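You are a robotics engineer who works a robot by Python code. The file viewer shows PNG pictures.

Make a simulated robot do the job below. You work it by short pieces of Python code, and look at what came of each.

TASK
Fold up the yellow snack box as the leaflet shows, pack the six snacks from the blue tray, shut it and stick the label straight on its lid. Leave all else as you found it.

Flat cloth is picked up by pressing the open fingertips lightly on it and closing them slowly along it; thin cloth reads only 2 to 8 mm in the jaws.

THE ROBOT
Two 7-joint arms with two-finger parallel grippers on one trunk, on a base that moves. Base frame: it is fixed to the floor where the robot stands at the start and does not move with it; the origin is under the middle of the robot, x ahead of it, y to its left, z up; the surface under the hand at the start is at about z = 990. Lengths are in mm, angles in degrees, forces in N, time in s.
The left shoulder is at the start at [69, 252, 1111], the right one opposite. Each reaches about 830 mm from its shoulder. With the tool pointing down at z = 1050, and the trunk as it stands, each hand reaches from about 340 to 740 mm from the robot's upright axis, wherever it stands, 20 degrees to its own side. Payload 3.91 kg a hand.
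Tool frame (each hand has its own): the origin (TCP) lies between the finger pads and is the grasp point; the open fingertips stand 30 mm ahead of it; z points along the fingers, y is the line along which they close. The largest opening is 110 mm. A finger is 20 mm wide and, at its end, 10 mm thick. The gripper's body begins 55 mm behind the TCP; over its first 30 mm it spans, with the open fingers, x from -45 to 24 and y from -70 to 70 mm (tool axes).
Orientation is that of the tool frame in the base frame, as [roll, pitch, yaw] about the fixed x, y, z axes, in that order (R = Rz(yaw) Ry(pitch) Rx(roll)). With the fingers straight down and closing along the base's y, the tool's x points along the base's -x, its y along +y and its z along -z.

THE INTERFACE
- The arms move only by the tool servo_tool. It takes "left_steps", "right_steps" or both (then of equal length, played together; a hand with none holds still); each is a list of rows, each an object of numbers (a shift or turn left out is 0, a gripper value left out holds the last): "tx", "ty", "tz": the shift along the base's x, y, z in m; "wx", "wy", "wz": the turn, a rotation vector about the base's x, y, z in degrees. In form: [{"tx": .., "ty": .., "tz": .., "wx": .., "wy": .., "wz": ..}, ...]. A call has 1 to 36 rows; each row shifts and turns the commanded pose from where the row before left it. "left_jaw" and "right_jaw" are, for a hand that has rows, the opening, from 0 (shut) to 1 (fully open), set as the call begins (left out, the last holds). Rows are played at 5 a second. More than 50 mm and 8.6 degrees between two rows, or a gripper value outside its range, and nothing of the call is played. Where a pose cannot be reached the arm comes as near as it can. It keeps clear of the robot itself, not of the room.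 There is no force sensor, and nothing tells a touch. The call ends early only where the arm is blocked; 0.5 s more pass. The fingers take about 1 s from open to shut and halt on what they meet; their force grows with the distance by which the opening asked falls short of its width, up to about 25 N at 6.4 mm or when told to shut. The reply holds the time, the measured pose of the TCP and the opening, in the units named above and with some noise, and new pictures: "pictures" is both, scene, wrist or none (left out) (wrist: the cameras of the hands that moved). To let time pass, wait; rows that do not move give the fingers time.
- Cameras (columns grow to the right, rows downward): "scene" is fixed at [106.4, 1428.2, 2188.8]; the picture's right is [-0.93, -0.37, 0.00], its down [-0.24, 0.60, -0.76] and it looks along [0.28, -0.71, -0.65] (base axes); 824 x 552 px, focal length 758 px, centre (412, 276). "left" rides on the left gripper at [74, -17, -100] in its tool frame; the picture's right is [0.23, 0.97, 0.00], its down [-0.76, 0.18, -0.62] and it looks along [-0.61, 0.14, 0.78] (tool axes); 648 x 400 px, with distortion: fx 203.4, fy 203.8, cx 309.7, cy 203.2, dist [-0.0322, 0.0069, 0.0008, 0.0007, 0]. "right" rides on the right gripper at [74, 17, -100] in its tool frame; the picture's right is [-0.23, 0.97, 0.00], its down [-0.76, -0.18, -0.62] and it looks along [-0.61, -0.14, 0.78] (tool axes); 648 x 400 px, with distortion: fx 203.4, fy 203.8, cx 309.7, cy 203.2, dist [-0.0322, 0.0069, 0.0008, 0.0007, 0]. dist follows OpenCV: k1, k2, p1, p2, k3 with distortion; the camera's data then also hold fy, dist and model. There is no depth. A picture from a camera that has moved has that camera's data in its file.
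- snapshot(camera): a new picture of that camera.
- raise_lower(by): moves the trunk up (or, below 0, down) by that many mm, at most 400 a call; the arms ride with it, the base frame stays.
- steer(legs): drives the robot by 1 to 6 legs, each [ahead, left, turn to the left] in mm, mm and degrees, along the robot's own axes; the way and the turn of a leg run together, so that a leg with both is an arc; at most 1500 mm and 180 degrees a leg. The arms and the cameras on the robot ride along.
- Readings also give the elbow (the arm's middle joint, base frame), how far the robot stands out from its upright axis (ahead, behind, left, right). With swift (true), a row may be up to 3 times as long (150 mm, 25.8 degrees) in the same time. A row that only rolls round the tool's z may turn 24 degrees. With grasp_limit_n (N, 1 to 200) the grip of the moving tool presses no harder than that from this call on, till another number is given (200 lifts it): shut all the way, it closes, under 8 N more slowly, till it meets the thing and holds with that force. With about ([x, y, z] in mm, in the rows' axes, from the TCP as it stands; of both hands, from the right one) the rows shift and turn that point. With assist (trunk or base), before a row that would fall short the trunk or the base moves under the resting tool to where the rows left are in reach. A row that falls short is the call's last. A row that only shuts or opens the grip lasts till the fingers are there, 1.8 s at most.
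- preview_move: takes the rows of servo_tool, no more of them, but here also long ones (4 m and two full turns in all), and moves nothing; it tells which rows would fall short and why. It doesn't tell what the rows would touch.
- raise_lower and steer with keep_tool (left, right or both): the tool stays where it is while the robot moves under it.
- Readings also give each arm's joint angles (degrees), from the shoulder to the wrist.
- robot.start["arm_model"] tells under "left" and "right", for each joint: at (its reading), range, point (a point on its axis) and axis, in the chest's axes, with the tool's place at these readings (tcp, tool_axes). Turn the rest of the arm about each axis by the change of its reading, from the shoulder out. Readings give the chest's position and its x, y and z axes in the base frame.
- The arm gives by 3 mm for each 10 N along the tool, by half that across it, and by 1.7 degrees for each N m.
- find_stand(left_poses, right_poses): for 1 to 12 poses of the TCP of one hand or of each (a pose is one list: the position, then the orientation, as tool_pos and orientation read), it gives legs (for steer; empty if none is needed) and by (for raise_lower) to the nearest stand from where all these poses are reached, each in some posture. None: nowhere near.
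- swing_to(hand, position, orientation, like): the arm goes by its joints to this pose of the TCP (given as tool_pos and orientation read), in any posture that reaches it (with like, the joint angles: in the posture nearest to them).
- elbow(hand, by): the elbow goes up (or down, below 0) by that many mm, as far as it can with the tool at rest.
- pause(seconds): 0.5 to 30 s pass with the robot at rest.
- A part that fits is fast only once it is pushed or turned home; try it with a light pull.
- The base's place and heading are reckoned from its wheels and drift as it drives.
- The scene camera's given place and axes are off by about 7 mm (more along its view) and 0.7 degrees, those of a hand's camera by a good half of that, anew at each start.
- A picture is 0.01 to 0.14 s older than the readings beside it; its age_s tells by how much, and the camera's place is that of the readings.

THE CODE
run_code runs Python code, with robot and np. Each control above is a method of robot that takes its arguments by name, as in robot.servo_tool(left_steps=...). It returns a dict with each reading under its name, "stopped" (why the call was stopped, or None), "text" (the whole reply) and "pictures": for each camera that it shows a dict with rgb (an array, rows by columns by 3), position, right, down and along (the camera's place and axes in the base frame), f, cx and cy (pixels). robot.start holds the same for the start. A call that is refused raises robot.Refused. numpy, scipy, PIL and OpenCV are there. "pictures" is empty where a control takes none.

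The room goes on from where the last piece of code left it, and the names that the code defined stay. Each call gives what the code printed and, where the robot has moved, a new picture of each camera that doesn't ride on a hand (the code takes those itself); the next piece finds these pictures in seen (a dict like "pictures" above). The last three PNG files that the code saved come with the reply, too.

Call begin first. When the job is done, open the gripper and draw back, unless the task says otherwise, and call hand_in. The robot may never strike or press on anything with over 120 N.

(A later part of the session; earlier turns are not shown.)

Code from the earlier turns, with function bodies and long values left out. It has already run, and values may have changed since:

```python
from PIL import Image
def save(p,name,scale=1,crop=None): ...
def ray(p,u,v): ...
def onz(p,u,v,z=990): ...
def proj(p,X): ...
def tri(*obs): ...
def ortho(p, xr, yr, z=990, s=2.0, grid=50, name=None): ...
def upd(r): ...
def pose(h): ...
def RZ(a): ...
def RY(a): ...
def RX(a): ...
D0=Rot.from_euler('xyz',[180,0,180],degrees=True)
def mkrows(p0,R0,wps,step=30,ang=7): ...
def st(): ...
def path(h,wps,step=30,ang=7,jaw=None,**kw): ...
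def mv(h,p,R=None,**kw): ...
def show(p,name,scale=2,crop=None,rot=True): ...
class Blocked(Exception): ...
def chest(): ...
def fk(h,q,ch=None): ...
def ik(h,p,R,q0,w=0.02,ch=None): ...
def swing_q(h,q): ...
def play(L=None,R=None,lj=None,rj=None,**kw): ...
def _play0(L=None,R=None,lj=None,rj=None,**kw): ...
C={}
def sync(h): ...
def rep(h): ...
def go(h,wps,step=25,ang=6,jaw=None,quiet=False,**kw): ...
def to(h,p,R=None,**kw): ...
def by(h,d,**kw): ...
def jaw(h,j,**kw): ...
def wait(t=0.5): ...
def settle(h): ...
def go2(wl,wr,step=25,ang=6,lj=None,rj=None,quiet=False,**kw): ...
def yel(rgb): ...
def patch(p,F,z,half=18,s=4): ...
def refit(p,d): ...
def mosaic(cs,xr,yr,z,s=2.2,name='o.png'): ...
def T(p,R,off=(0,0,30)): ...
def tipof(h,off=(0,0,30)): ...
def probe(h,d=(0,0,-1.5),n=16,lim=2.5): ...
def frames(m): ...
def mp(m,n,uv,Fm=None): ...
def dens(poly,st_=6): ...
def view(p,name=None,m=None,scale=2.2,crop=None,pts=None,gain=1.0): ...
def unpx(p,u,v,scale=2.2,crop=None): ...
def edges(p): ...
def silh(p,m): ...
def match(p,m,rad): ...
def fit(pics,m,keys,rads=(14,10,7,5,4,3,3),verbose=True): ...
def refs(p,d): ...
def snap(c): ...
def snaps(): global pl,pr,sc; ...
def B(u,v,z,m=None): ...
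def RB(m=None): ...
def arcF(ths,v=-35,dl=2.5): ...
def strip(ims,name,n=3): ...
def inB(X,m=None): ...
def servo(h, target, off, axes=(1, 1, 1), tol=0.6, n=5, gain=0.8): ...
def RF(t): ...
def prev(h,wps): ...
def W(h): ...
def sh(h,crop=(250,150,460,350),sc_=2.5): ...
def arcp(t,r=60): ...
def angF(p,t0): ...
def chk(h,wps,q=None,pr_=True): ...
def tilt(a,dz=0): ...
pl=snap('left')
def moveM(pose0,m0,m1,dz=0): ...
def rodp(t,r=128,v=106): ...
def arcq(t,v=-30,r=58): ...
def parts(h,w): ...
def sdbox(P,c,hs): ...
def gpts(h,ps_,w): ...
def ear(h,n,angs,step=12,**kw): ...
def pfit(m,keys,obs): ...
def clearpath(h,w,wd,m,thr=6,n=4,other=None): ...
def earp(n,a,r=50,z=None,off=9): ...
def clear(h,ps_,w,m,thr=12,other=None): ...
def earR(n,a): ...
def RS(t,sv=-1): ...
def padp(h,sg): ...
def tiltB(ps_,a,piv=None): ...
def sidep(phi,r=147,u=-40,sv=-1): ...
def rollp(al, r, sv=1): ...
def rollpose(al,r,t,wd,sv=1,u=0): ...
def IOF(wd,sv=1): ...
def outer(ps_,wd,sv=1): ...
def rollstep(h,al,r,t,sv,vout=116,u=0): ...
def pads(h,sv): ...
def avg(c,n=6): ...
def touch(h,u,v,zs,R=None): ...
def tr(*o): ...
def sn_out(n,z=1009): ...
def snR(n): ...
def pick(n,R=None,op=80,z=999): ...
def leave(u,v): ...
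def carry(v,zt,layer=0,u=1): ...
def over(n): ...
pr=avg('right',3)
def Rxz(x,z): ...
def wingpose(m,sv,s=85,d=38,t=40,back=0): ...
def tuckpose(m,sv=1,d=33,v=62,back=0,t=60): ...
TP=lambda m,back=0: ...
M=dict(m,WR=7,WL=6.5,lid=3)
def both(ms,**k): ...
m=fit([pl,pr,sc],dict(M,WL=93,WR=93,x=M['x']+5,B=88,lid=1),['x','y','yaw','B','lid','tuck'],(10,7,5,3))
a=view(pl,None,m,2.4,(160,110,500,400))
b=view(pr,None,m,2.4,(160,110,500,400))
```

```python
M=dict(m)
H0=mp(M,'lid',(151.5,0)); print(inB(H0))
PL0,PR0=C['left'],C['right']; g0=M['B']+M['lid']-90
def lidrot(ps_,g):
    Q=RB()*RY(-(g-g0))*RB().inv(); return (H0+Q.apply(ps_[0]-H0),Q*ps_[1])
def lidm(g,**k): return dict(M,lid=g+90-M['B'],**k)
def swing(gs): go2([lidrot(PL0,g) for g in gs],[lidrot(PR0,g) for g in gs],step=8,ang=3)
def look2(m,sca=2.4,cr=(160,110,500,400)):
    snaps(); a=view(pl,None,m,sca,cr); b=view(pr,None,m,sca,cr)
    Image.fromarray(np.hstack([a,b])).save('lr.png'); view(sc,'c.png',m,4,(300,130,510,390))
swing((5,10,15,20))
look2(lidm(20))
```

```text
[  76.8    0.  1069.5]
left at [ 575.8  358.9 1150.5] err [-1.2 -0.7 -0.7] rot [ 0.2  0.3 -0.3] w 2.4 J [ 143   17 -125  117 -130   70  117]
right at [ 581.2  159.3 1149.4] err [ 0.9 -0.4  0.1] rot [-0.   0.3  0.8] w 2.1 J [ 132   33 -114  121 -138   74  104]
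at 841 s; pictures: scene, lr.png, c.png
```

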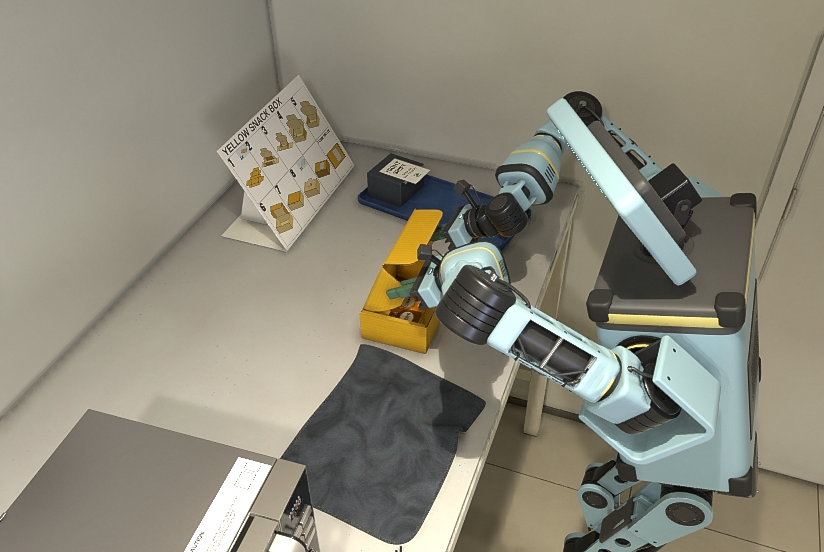

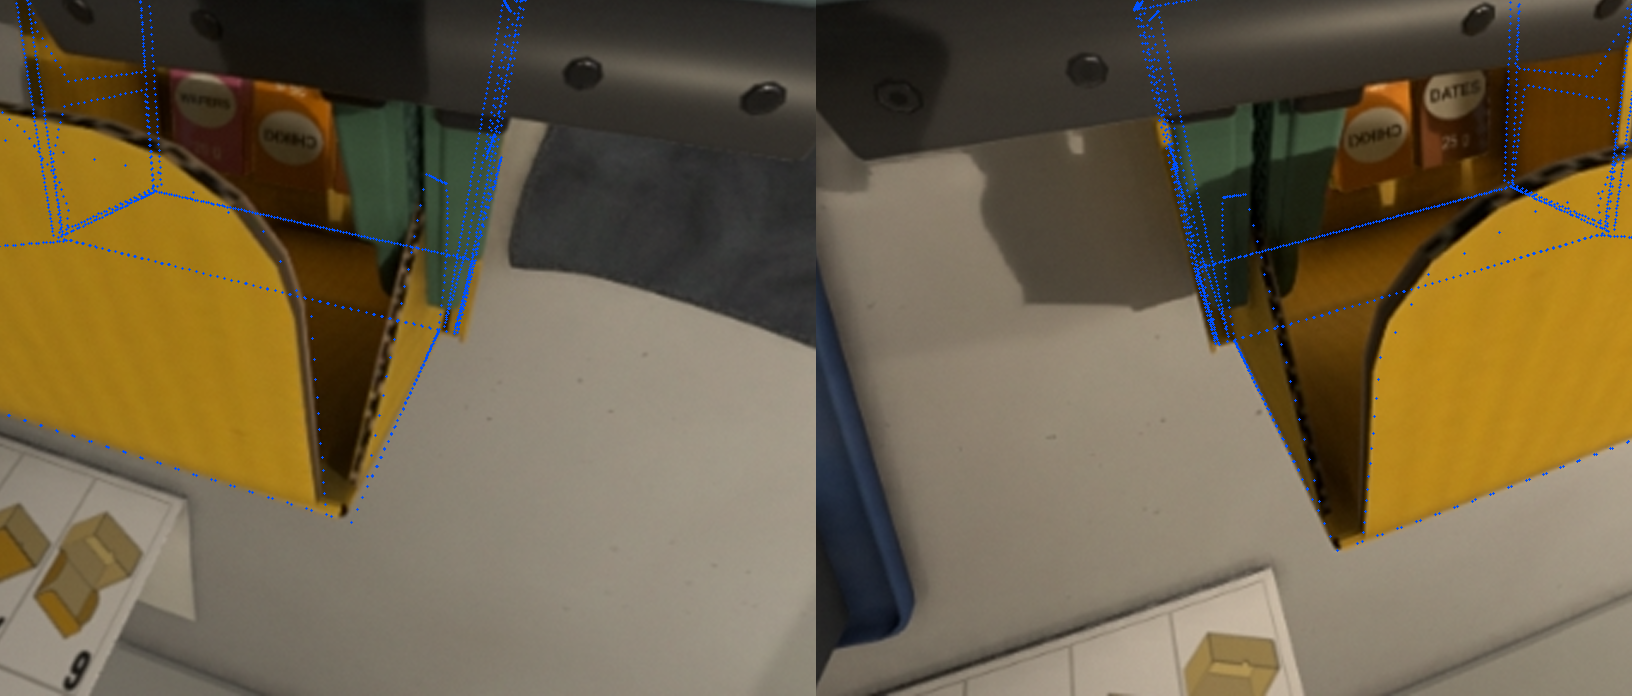

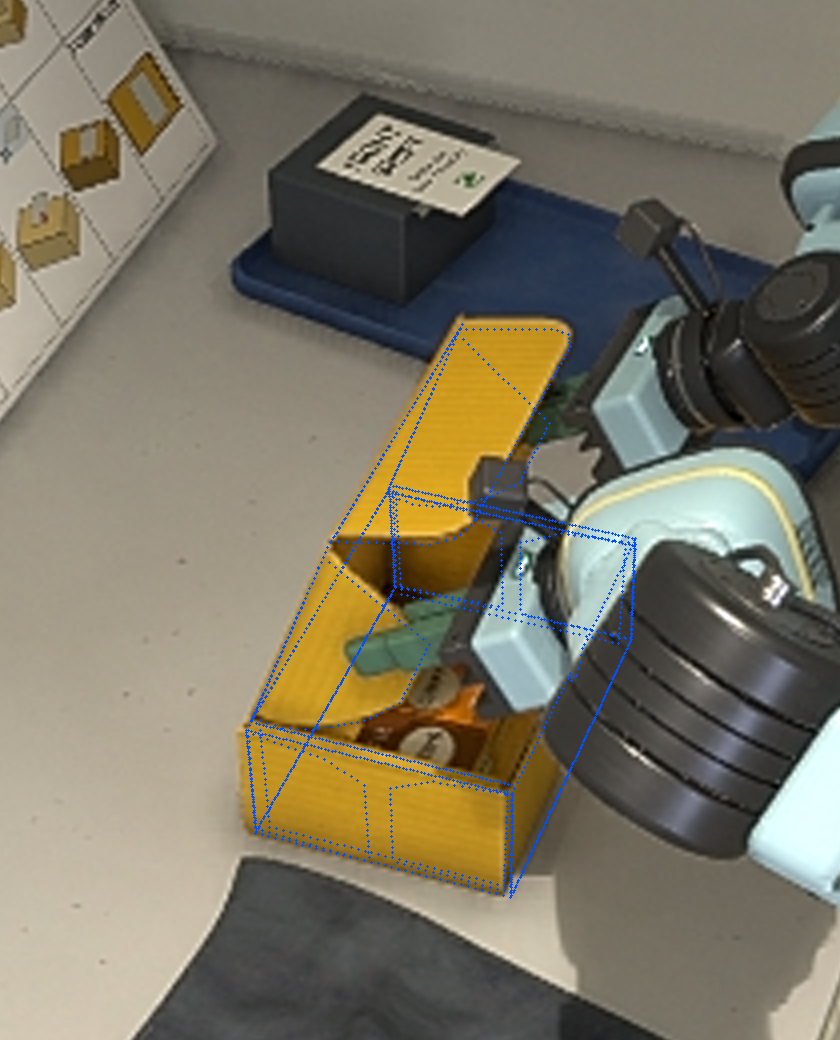

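```python
gs=(25,30,35,40,45)
chk('left',[lidrot(PL0,g) for g in gs]); chk('right',[lidrot(PR0,g) for g in gs])
prev('left',[lidrot(PL0,g) for g in gs]); prev('right',[lidrot(PR0,g) for g in gs])
for g in (40,45,50): print(g,[c for c in clear('left',lidrot(PL0,g),3,lidm(g),12) if '/WL' not in c],[c for c in clear('right',lidrot(PR0,g),3,lidm(g),12) if '/WR' not in c])
swing((25,30,35))
look2(lidm(35))
```

```text
[ 142   16 -126  120 -137   75  123] err 0.0 elbow [ 351.  602. 1395.] wrist [ 399.  349. 1225.]
[ 140   14 -128  122 -144   80  129] err 0.0 elbow [ 358.  593. 1387.] wrist [ 387.  348. 1201.]
[ 138   12 -130  123 -150   86  133] err 0.0 elbow [ 366.  582. 1376.] wrist [ 376.  348. 1176.]
[ 136   10 -133  124 -155   91  137] err 0.0 elbow [ 374.  569. 1364.] wrist [ 368.  348. 1150.]
[ 133    8 -135  123 -160   97  141] err 0.0 elbow [ 382.  556. 1350.] wrist [ 362.  347. 1123.]
[ 130   32 -115  124 -147   78  109] err 0.0 elbow [ 348. -124. 1325.] wrist [ 402.  162. 1222.]
[ 128   32 -117  126 -155   82  114] err 0.0 elbow [ 353. -122. 1314.] wrist [ 390.  161. 1198.]
[ 125   31 -119  128 -163   86  118] err 0.0 elbow [ 359. -119. 1302.] wrist [ 380.  161. 1172.]
[ 138   17 -139  128 -164   86  141] err 0.0 elbow [ 359.  -51. 1371.] wrist [ 372.  160. 1146.]
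[ 140    8 -147  127 -164   90  153] err 3.1 elbow [ 362.    1. 1383.] wrist [ 367.  164. 1121.]
every row is in reach
right hand would fall short: row 5 (row 5: joint 3, 5 at its end (1 is at the shoulder); short by 4.0 mm and 2.0 degrees; another posture of the arm reaches the last pose; with assist the robot looks for a place from which the rows are in reach)
40 [] []
45 [] []
50 [] ['f+/F 9', 'f-/F 10', 'f+/FR 10', 'f+tip/SR 8', 'f+/SR 8', 'f+tip/PR 8', 'f+/PR 8', 'f+tip/IR 8', 'f+/IR 9']
left at [ 558.7  358.  1124.3] err [-0.2 -0.9 -0.4] rot [ 0.2  0.2 -0.3] w 2.4 J [ 139   12 -131  124 -149   85  134]
right at [ 563.7  159.9 1121.1] err [ 0.7  1.  -0.3] rot [-0.2  0.1  0.8] w 2.1 J [ 126   31 -120  128 -164   85  118]
at 842 s; pictures: scene, lr.png, c.png
```

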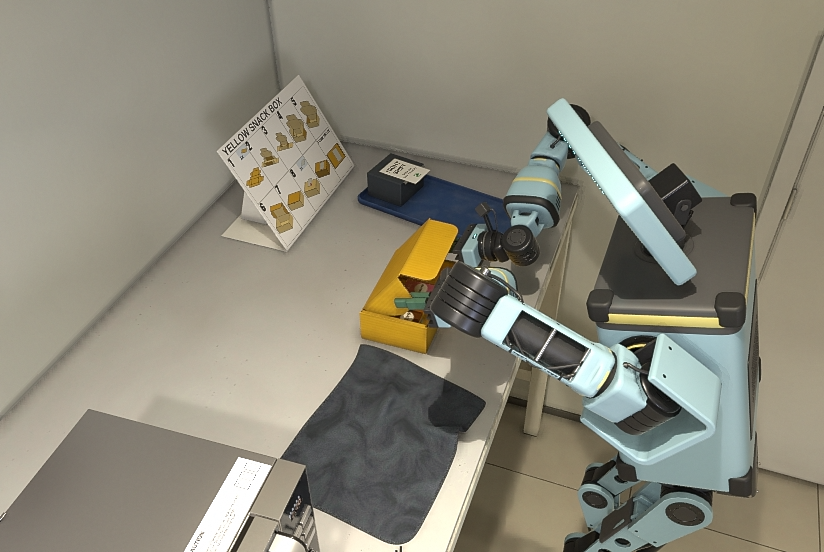

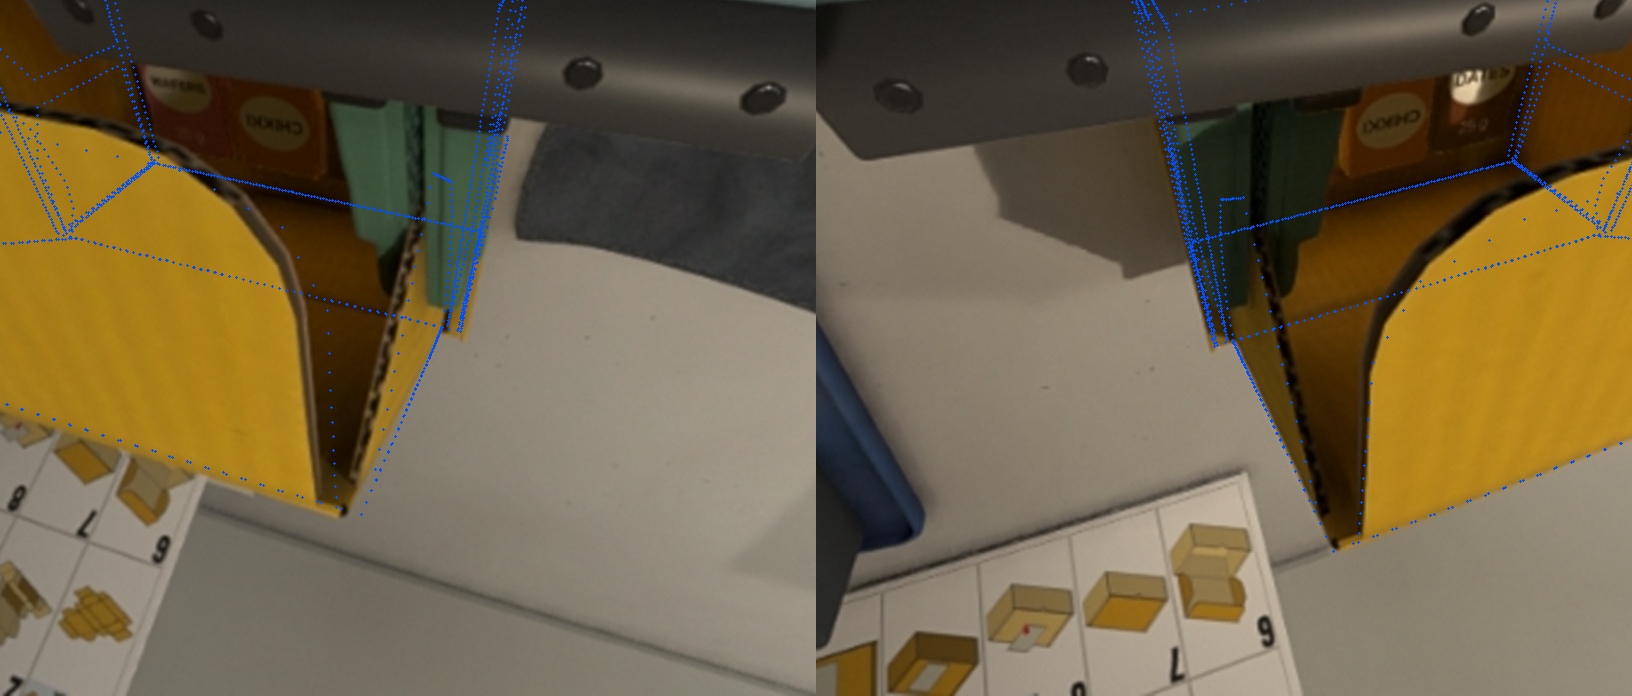

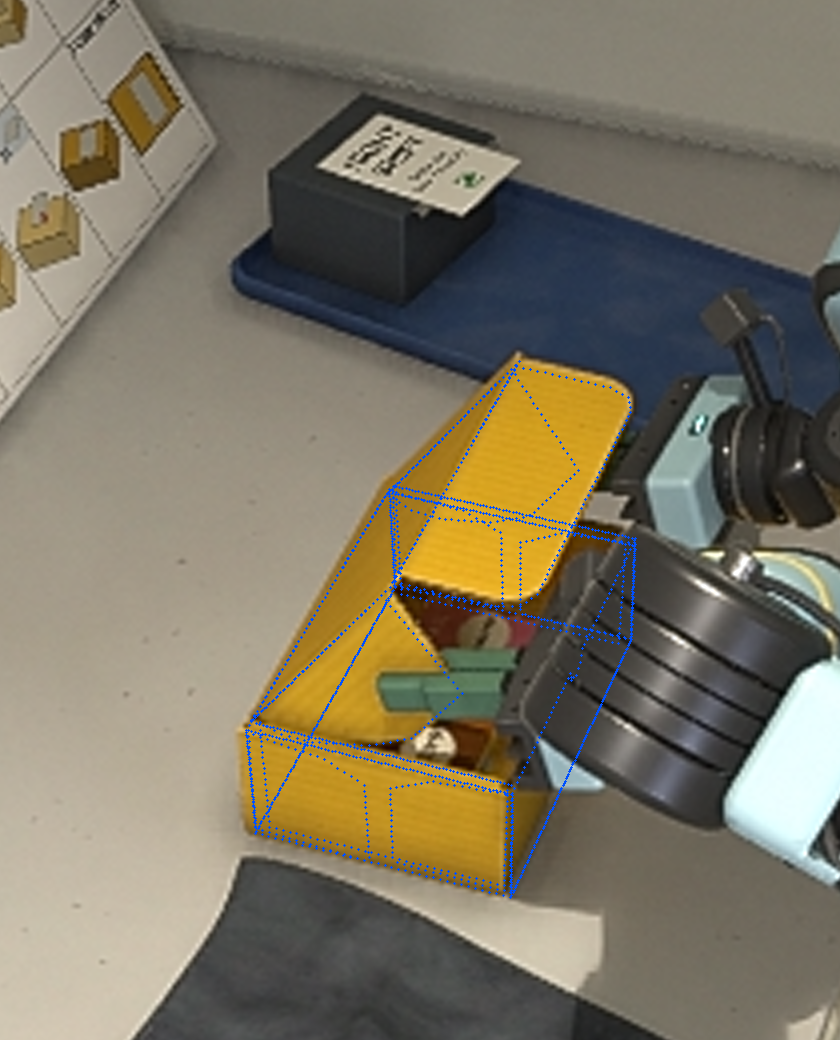

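```python
jaw('right',0.2)
p,R=C['right']; 
go('right',[(p-R.apply([0,0,25]),R),(p-R.apply([0,0,65])+np.array([0,-10,10]),R)],step=12)
look2(lidm(35))
```

```text
right at [ 501.3  149.7 1149.6] err [0.9 0.1 0.7] rot [-0.2  0.1  0.2] w 22.3 J [ 131   34 -117  141 -158   95  118]
at 845 s; pictures: scene, lr.png, c.png
```

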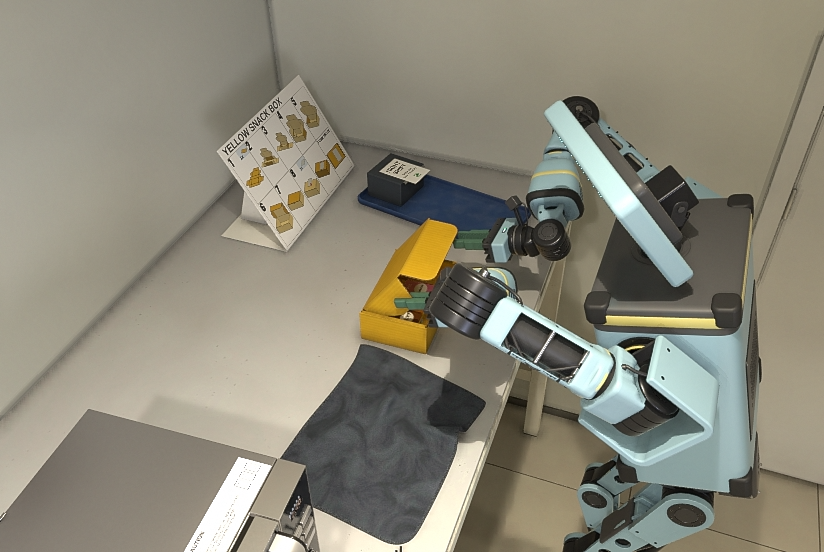

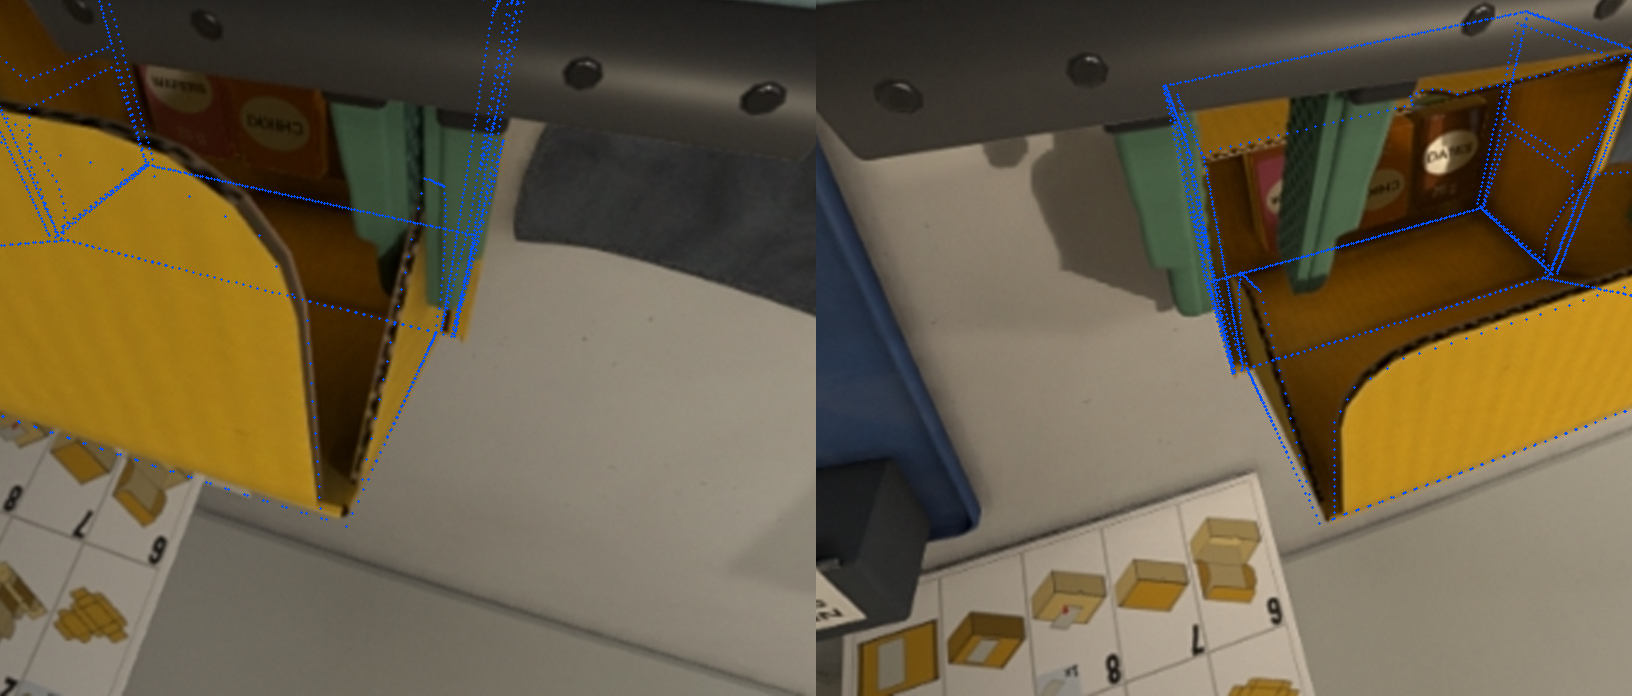

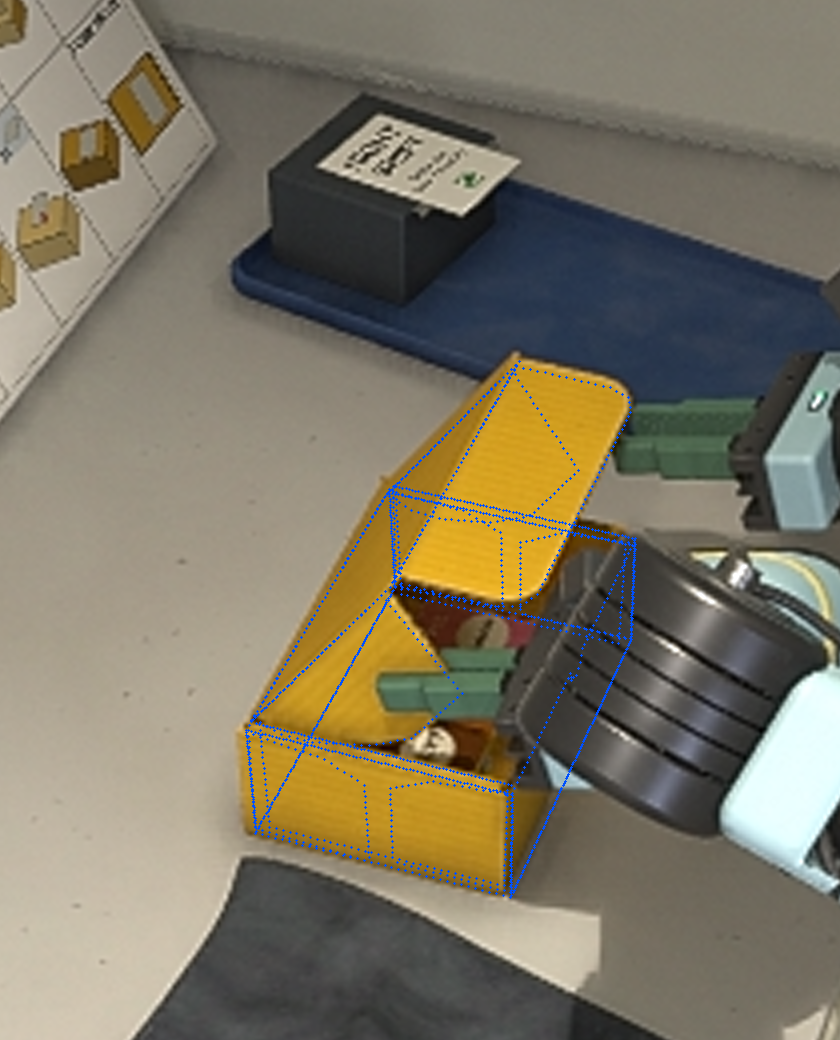

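```python
go('left',[lidrot(PL0,g) for g in (40,46)],step=8,ang=3)
def RT(t): return RB()*RY(-t)*RZ(180)*D0
wr=[T(B(-80,-150,1200),RT(55)),T(B(-50,-130,1235),RT(30)),T(B(0,-60,1215),RT(8))]
chk('right',wr); clearpath('right',wr,22,lidm(46),12,other=('left',C['left'],3))
go('right',wr,step=20,ang=6,jaw=0.2)
snaps()
m=fit([pl,pr,sc],lidm(46,x=M['x']+4,B=91,WL=91,WR=88),['x','y','yaw','B','lid','tuck'],(8,5,3))
view(pr,'r.png',m); view(pl,'l.png',m); view(sc,'c.png',m,4,(300,130,510,390));
```

```text
left at [ 551.   360.2 1102.2] err [ 0.6  1.7 -0.6] rot [0.3 0.4 0.6] w 2.4 J [ 134    7 -136  124 -159   98  142]
[ 145   49 -107  136 -120   76   90] err 0.0 elbow [ 269. -201. 1357.] wrist [ 343.   97. 1326.]
[ 145   38 -100  107  -85   82   65] err 0.0 elbow [ 300. -149. 1385.] wrist [ 442.  122. 1426.]
[136  15 -99  68 -70  94  50] err 0.0 elbow [ 366.  -27. 1371.] wrist [ 568.  197. 1433.]
wp 0 0.25 ['f-tip/tuck -3', 'f-/tuck 2']
wp 0 0.5 ['f-tip/tuck 9']
right at [ 595.9  197.9 1244.7] err [ 1.3 -0.2 -0. ] rot [0.1 0.1 0.5] w 22.2 J [ 137   15 -102   68  -68   92   48]
{'x': 600.7, 'y': 259.2, 'yaw': 3.8, 'z': 993, 'F': 90, 'B': 92.0, 'lid': 43.9, 'WL': 91, 'pitch': 0, 'roll': 0, 'SL': 90, 'FL': 91, 'FR': 90, 'BL': 86, 'BR': 90, 'SR': 90, 'PR': 90, 'IR': 90, 'PL': 90, 'IL': 90, 'tuck': 44.5, 'WR': 88} res 0.54 {'lid': 338, 'tuck': 138, 'BL': 28, 'SL': 109, 'PL': 13, 'WL': 81, 'WR': 51, 'B': 146, 'SR': 54, 'PR': 49, 'base': 65, 'F': 21, 'FL': 1}
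at 849 s; pictures: scene, r.png, l.png, c.png
```

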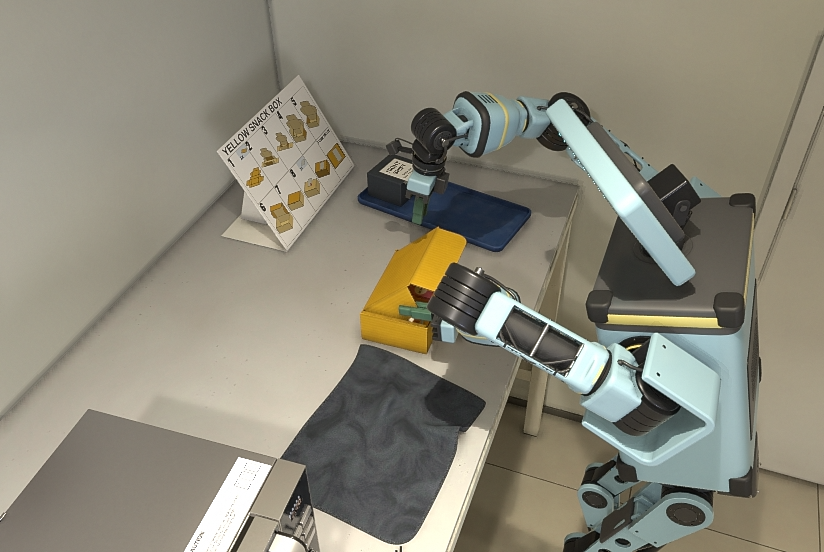

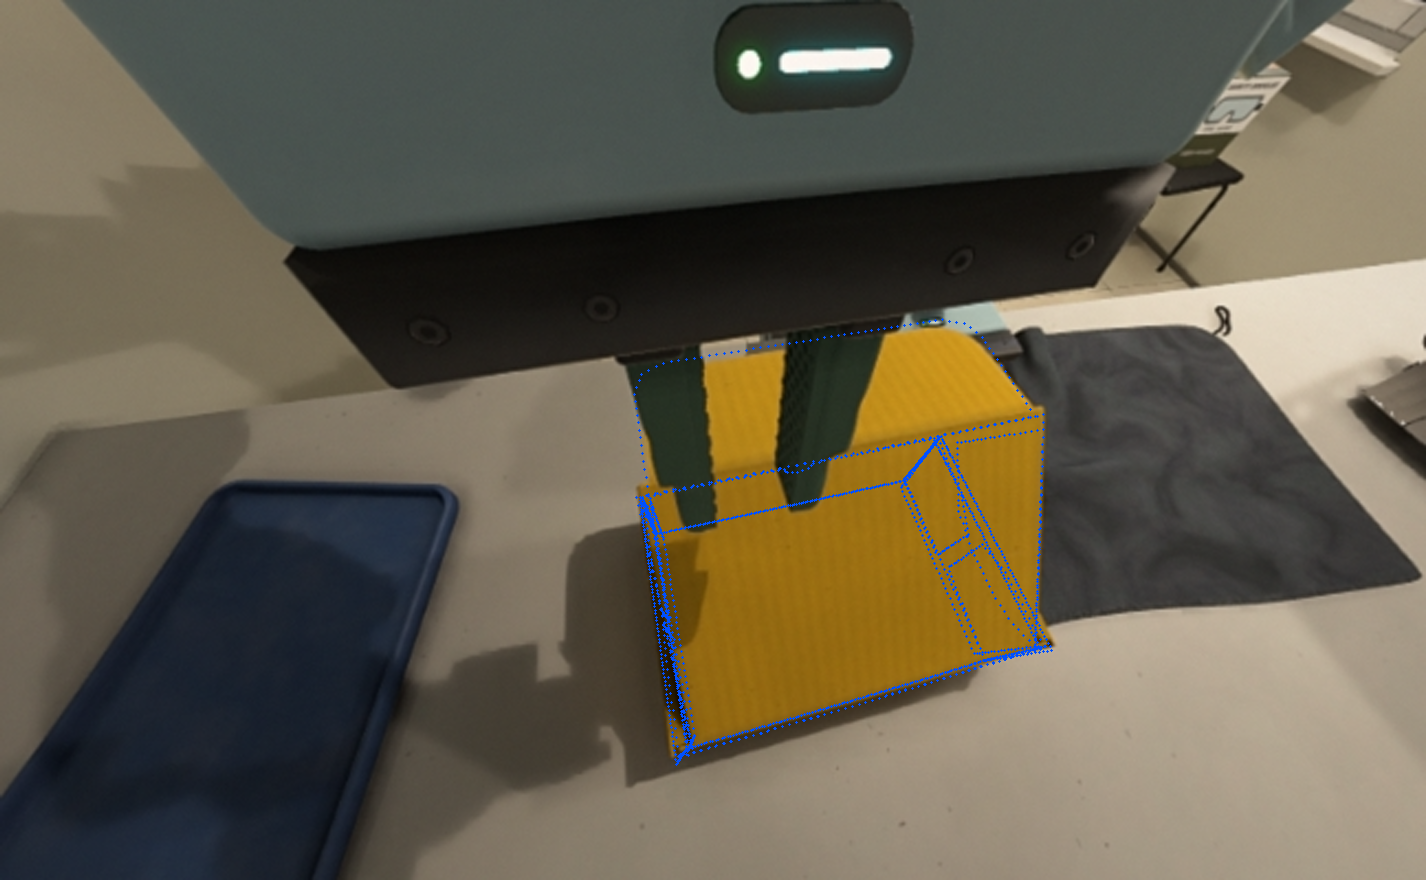

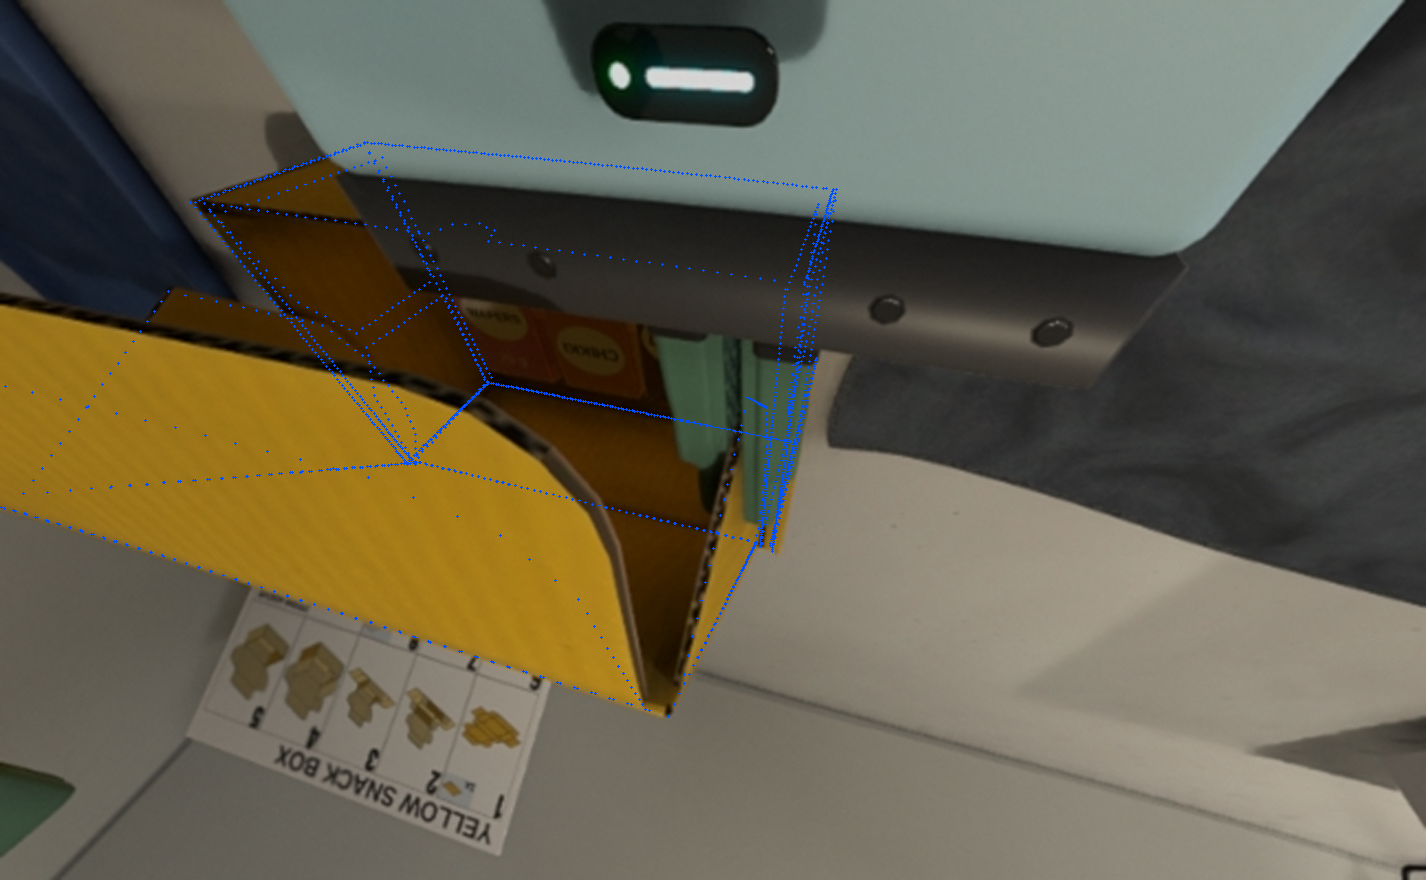

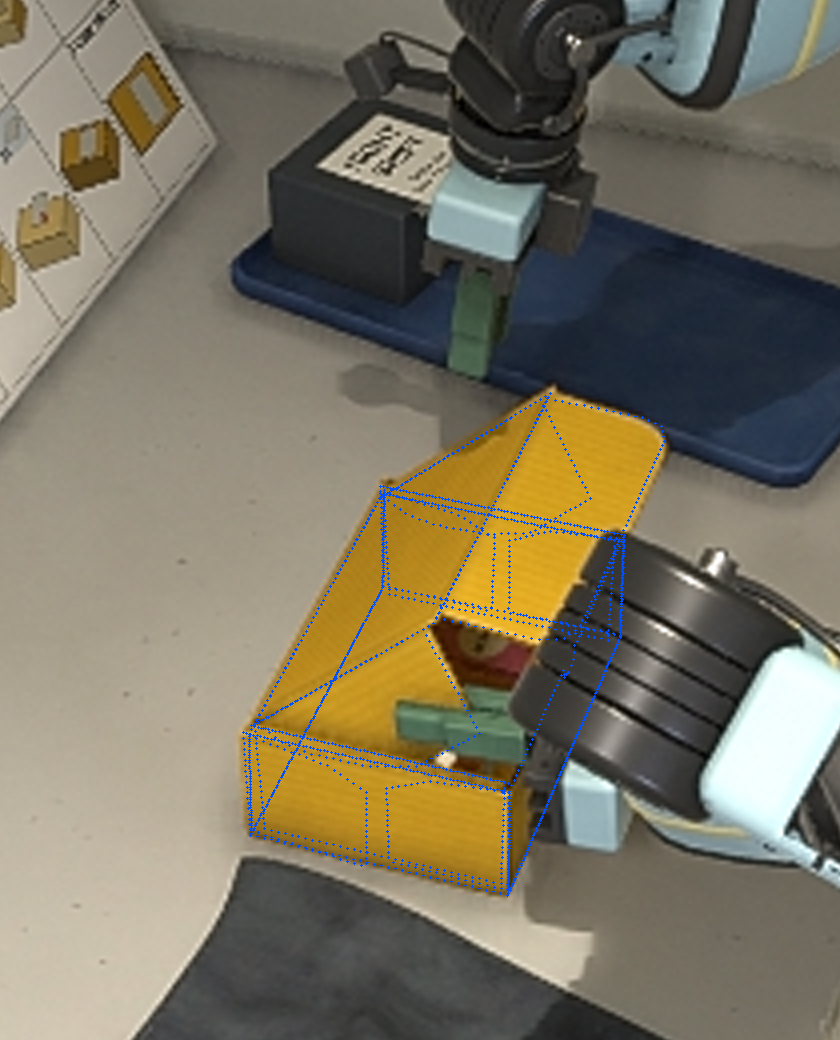

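```python
M=dict(m); 
NE=(-10,0,30)
def lidpush(g,s=115,v=-50,gap=0,t=8):
    return T(mp(lidm(g),'lid',(151.5+s,v,-1.15-gap)),RT(t),NE)
w=[lidpush(46,gap=20),lidpush(46,gap=0.5)]
chk('right',w); clearpath('right',w,22,lidm(46),10,other=('left',C['left'],3))
go('right',w,step=12)
Rm,t=frames(lidm(46))['lid']; print('finger in lid frame',np.round(Rm.T@(tipof('right',NE)-t)-[151.5,0,0],1))
jaw('left',0.18)
p,R=C['left']
w=[(p-R.apply([0,0,30]),R),(p-R.apply([0,0,60])+np.array([0,10,0]),R)]
chk('left',w)
go('left',w,step=12)
snaps()
m=fit([pl,pr,sc],dict(M,WL=88),['x','y','yaw','B','lid','tuck'],(8,5,3))
view(pl,'l.png',m); view(sc,'c.png',m,4,(300,130,510,390));
```

```text
[ 132   13 -104   66  -70   88   47] err 0.0 elbow [ 375.  -14. 1354.] wrist [ 587.  208. 1384.]
[ 132   15 -104   72  -71   86   51] err 0.0 elbow [ 373.  -27. 1352.] wrist [ 574.  207. 1370.]
wp 1 0.75 ['f+tip/lid 7', 'f-tip/lid 7']
wp 1 1.0 ['f+tip/lid 3', 'f-tip/lid 3']
right at [ 602.5  209.8 1182. ] err [2.1 0.8 0.4] rot [0.  0.  0.1] w 22.2 J [ 132   15 -104   72  -71   86   51]
finger in lid frame [113.7 -49.4  -3.4]
[ 134    5 -135  128 -158  104  143] err 0.0 elbow [ 383.  544. 1351.] wrist [ 331.  346. 1120.]
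[ 134    5 -134  134 -157  109  145] err 0.0 elbow [ 382.  544. 1352.] wrist [ 302.  354. 1122.]
left at [ 491.1  367.5 1107.8] err [0.4 2.5 0.4] rot [0.2 0.4 0.2] w 20.2 J [ 133    6 -134  134 -157  109  145]
{'x': 598.8, 'y': 258.2, 'yaw': 3.2, 'z': 993, 'F': 90, 'B': 91.9, 'lid': 41.0, 'WL': 88, 'pitch': 0, 'roll': 0, 'SL': 90, 'FL': 91, 'FR': 90, 'BL': 86, 'BR': 90, 'SR': 90, 'PR': 90, 'IR': 90, 'PL': 90, 'IL': 90, 'tuck': 53.0, 'WR': 88} res 0.54 {'lid': 329, 'tuck': 138, 'SL': 112, 'PL': 13, 'WL': 82, 'SR': 54, 'PR': 39, 'WR': 71, 'B': 145, 'base': 71, 'F': 27, 'FL': 1, 'BL': 23, 'BR': 1, 'IR': 1}
at 853 s; pictures: scene, l.png, c.png
```

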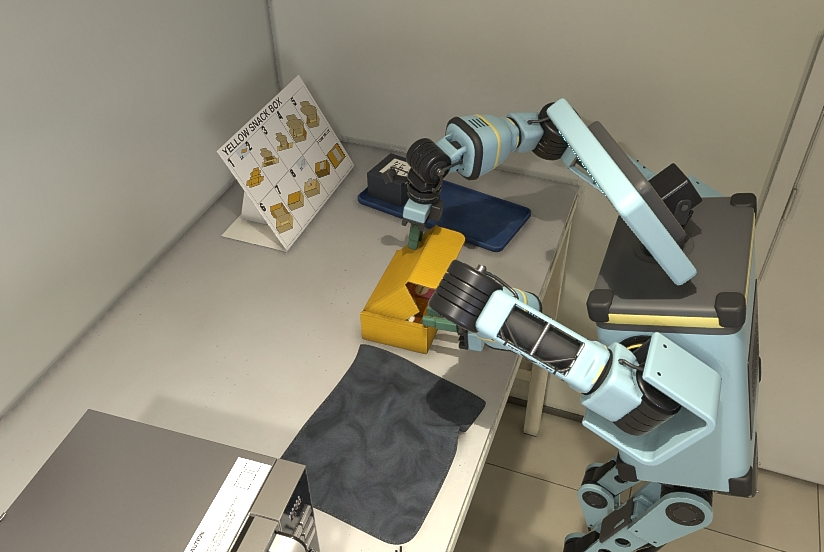

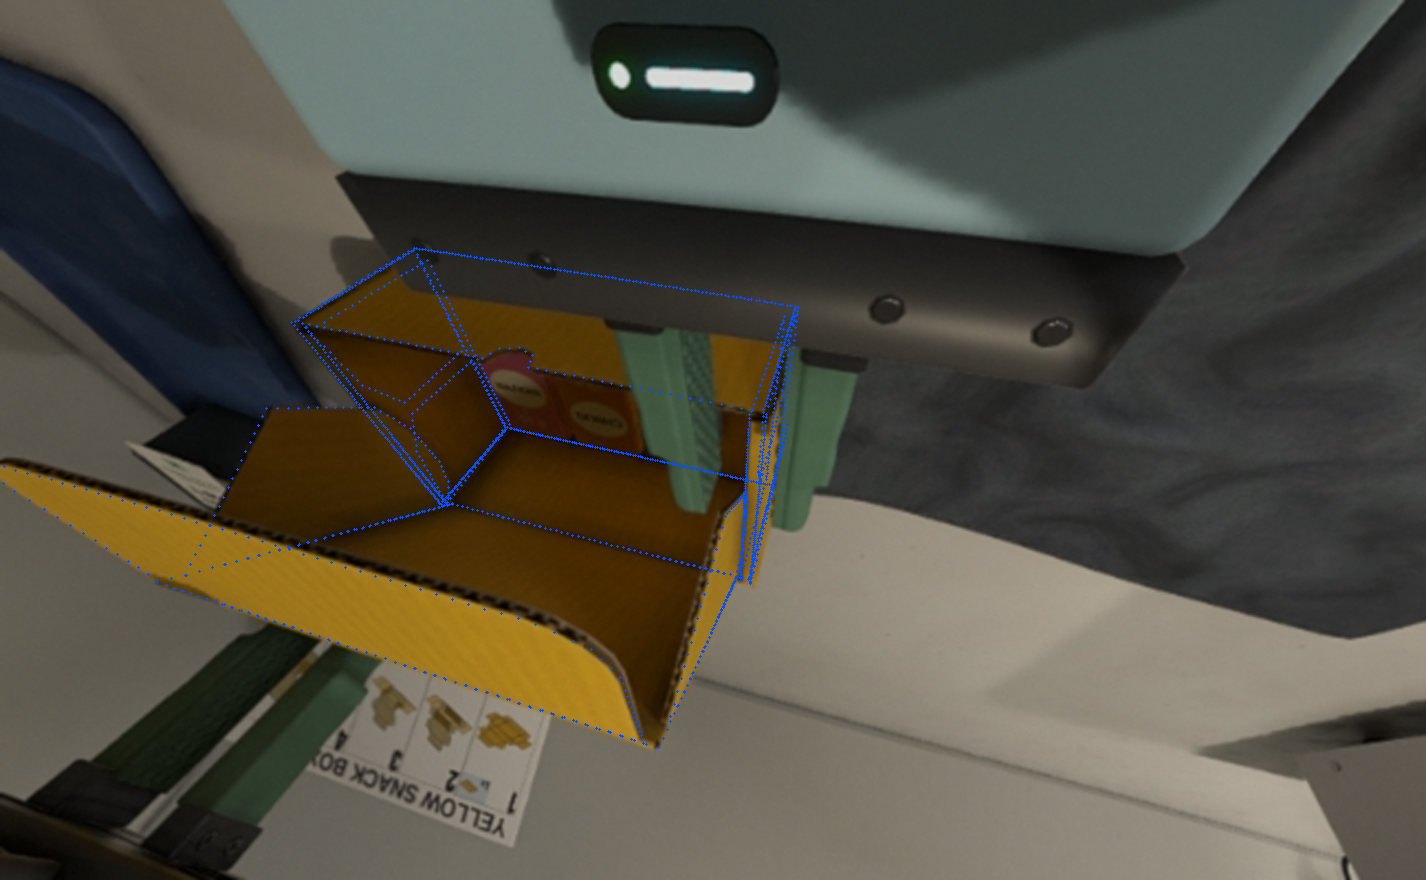

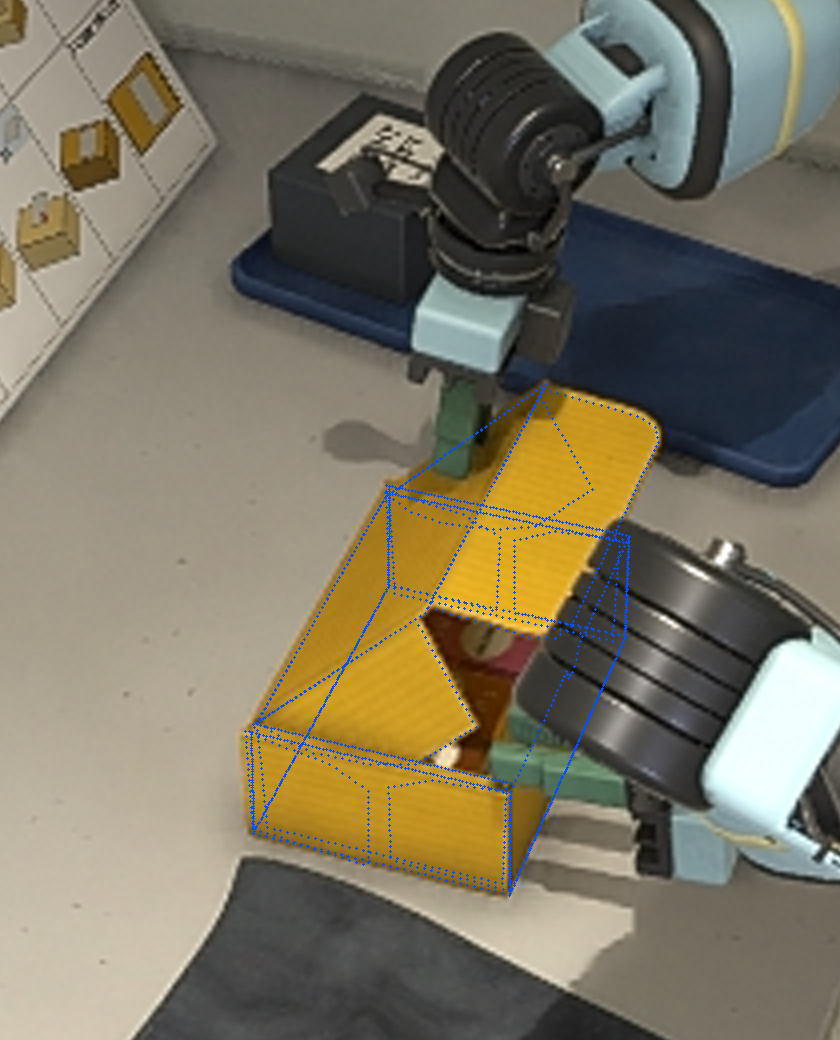

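```python
M=dict(m)
def tuckpush(g,ta,t,d=48,v=45,gap=0):
    mm=lidm(g,tuck=ta); Rm,_=frames(mm)['tuck']; n=-Rm[:,2]; R=RT(t)
    ext=10*abs(R.apply([1,0,0])@n)
    return T(mp(mm,'tuck',(296+d,v,-1.15))+n*(ext+gap),R)
p,R=C['left']
wl=[T(B(-90,160,1125),RT(78)),T(B(-95,160,1205),RT(50)),T(B(-85,50,1205),RT(36)),tuckpush(43,53,35,gap=8)]
chk('left',wl); clearpath('left',wl,20,M,10,other=('right',C['right'],22))
seq=[(43,53,35),(44,65,38),(46,78,44),(49,90,50),(53,101,55),(57,109,58),(61,109,60),(65,107,62)]
chk('left',[tuckpush(*q) for q in seq])
for q in seq: print(q,[c for c in clear('left',tuckpush(*q),20,lidm(q[0],tuck=q[1]),14,other=('right',lidpush(q[0]),22)) if 'tip/tuck' not in c])
```

```text
[ 142   15 -135  144 -152  101  143] err 2.5 elbow [ 353.  597. 1397.] wrist [ 287.  398. 1170.]
[ 160   32 -118  133 -105   72  106] err 0.0 elbow [ 264.  686. 1452.] wrist [ 327.  403. 1346.]
[ 153   14 -110  109  -85   73   95] err 0.0 elbow [ 311.  588. 1453.] wrist [ 382.  296. 1383.]
[ 150   13 -111  108  -87   71   95] err 0.0 elbow [ 322.  581. 1443.] wrist [ 395.  292. 1364.]
wp 3 1.0 ['f+tip/tuck 9', 'f-tip/tuck 9']
[ 139   16 -101  108  -95   82   96] err 0.0 elbow [ 355.  595. 1394.] wrist [ 396.  292. 1356.]
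[ 139   15 -102  111 -100   81  100] err 0.0 elbow [ 357.  593. 1391.] wrist [ 386.  291. 1335.]
[ 138   14 -106  116 -108   81  107] err 0.0 elbow [ 361.  587. 1388.] wrist [ 371.  290. 1304.]
[ 137   13 -109  119 -117   83  114] err 0.0 elbow [ 366.  578. 1381.] wrist [ 359.  290. 1270.]
[ 136   11 -112  121 -124   85  120] err 0.0 elbow [ 372.  567. 1374.] wrist [ 350.  289. 1241.]
[ 134    9 -115  122 -129   86  123] err 0.0 elbow [ 376.  559. 1366.] wrist [ 346.  289. 1219.]
[ 133    8 -116  123 -132   88  126] err 0.0 elbow [ 380.  551. 1360.] wrist [ 339.  289. 1203.]
[ 132    6 -118  123 -135   90  129] err 0.0 elbow [ 383.  543. 1353.] wrist [ 333.  288. 1187.]
(43, 53, 35) []
(44, 65, 38) []
(46, 78, 44) []
(49, 90, 50) []
(53, 101, 55) []
(57, 109, 58) []
(61, 109, 60) []
(65, 107, 62) ['f+tip/F 4', 'f-tip/F 4']
at 853 s; pictures: none, as the robot has not moved
```

```python
wl=[T(B(-72,155,1120),RT(74)),T(B(-80,155,1205),RT(46)),T(B(-85,50,1205),RT(36)),tuckpush(43,53,35,d=46,gap=8)]
chk('left',wl); clearpath('left',wl,20,M,8,other=('right',C['right'],22))
go('left',wl,step=20,ang=6)
def step2(qs):
    go2([tuckpush(g,ta,t,d) for g,ta,t,d in qs],[lidpush(q[0]) for q in qs],step=7,ang=3)
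step2([(43,53,35,46),(44,65,38,46),(46,78,44,45),(49,90,50,45),(53,101,55,44)])
snaps()
m=fit([pl,pr,sc],lidm(53,tuck=101),['x','y','yaw','lid','tuck'],(10,7,5,3))
view(pl,'l.png',m); view(sc,'c.png',m,4,(300,130,510,390));
```

```text
[ 142   18 -133  141 -151   94  138] err 0.0 elbow [ 351.  617. 1393.] wrist [ 307.  397. 1181.]
[ 157   32 -115  128 -101   72   99] err 0.0 elbow [ 277.  687. 1440.] wrist [ 352.  400. 1358.]
[ 152   15 -108  109  -86   74   95] err 0.0 elbow [ 315.  590. 1448.] wrist [ 382.  296. 1383.]
[ 149   13 -110  107  -88   73   95] err 0.0 elbow [ 326.  583. 1437.] wrist [ 397.  292. 1365.]
left at [ 506.6  299.3 1208.1] err [ 0.7  1.3 -0.7] rot [ 0.3 -0.1  0.1] w 20.2 J [ 147   14 -106  107  -90   77   95]
left at [ 506.2  298.7 1134.8] err [-1.   0.6 -0.5] rot [0.2 0.  0.2] w 20.0 J [ 144    8 -117  121 -120   78  123]
right at [ 589.3  208.  1171. ] err [0.7 0.5 0.3] rot [0.1 0.1 0.2] w 22.0 J [ 133   17 -105   77  -71   84   54]
{'x': 606.2, 'y': 256.6, 'yaw': 0.9, 'z': 993, 'F': 90, 'B': 91.9, 'lid': 52.8, 'WL': 88, 'pitch': 0, 'roll': 0, 'SL': 90, 'FL': 91, 'FR': 90, 'BL': 86, 'BR': 90, 'SR': 90, 'PR': 90, 'IR': 90, 'PL': 90, 'IL': 90, 'tuck': 92.4, 'WR': 88} res 0.76 {'base': 152, 'F': 117, 'B': 205, 'lid': 369, 'tuck': 62, 'FL': 3, 'SL': 124, 'PL': 25, 'WL': 83, 'FR': 10, 'SR': 52, 'WR': 83, 'PR': 24, 'BL': 23, 'IR': 1}
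at 860 s; pictures: scene, l.png, c.png
```

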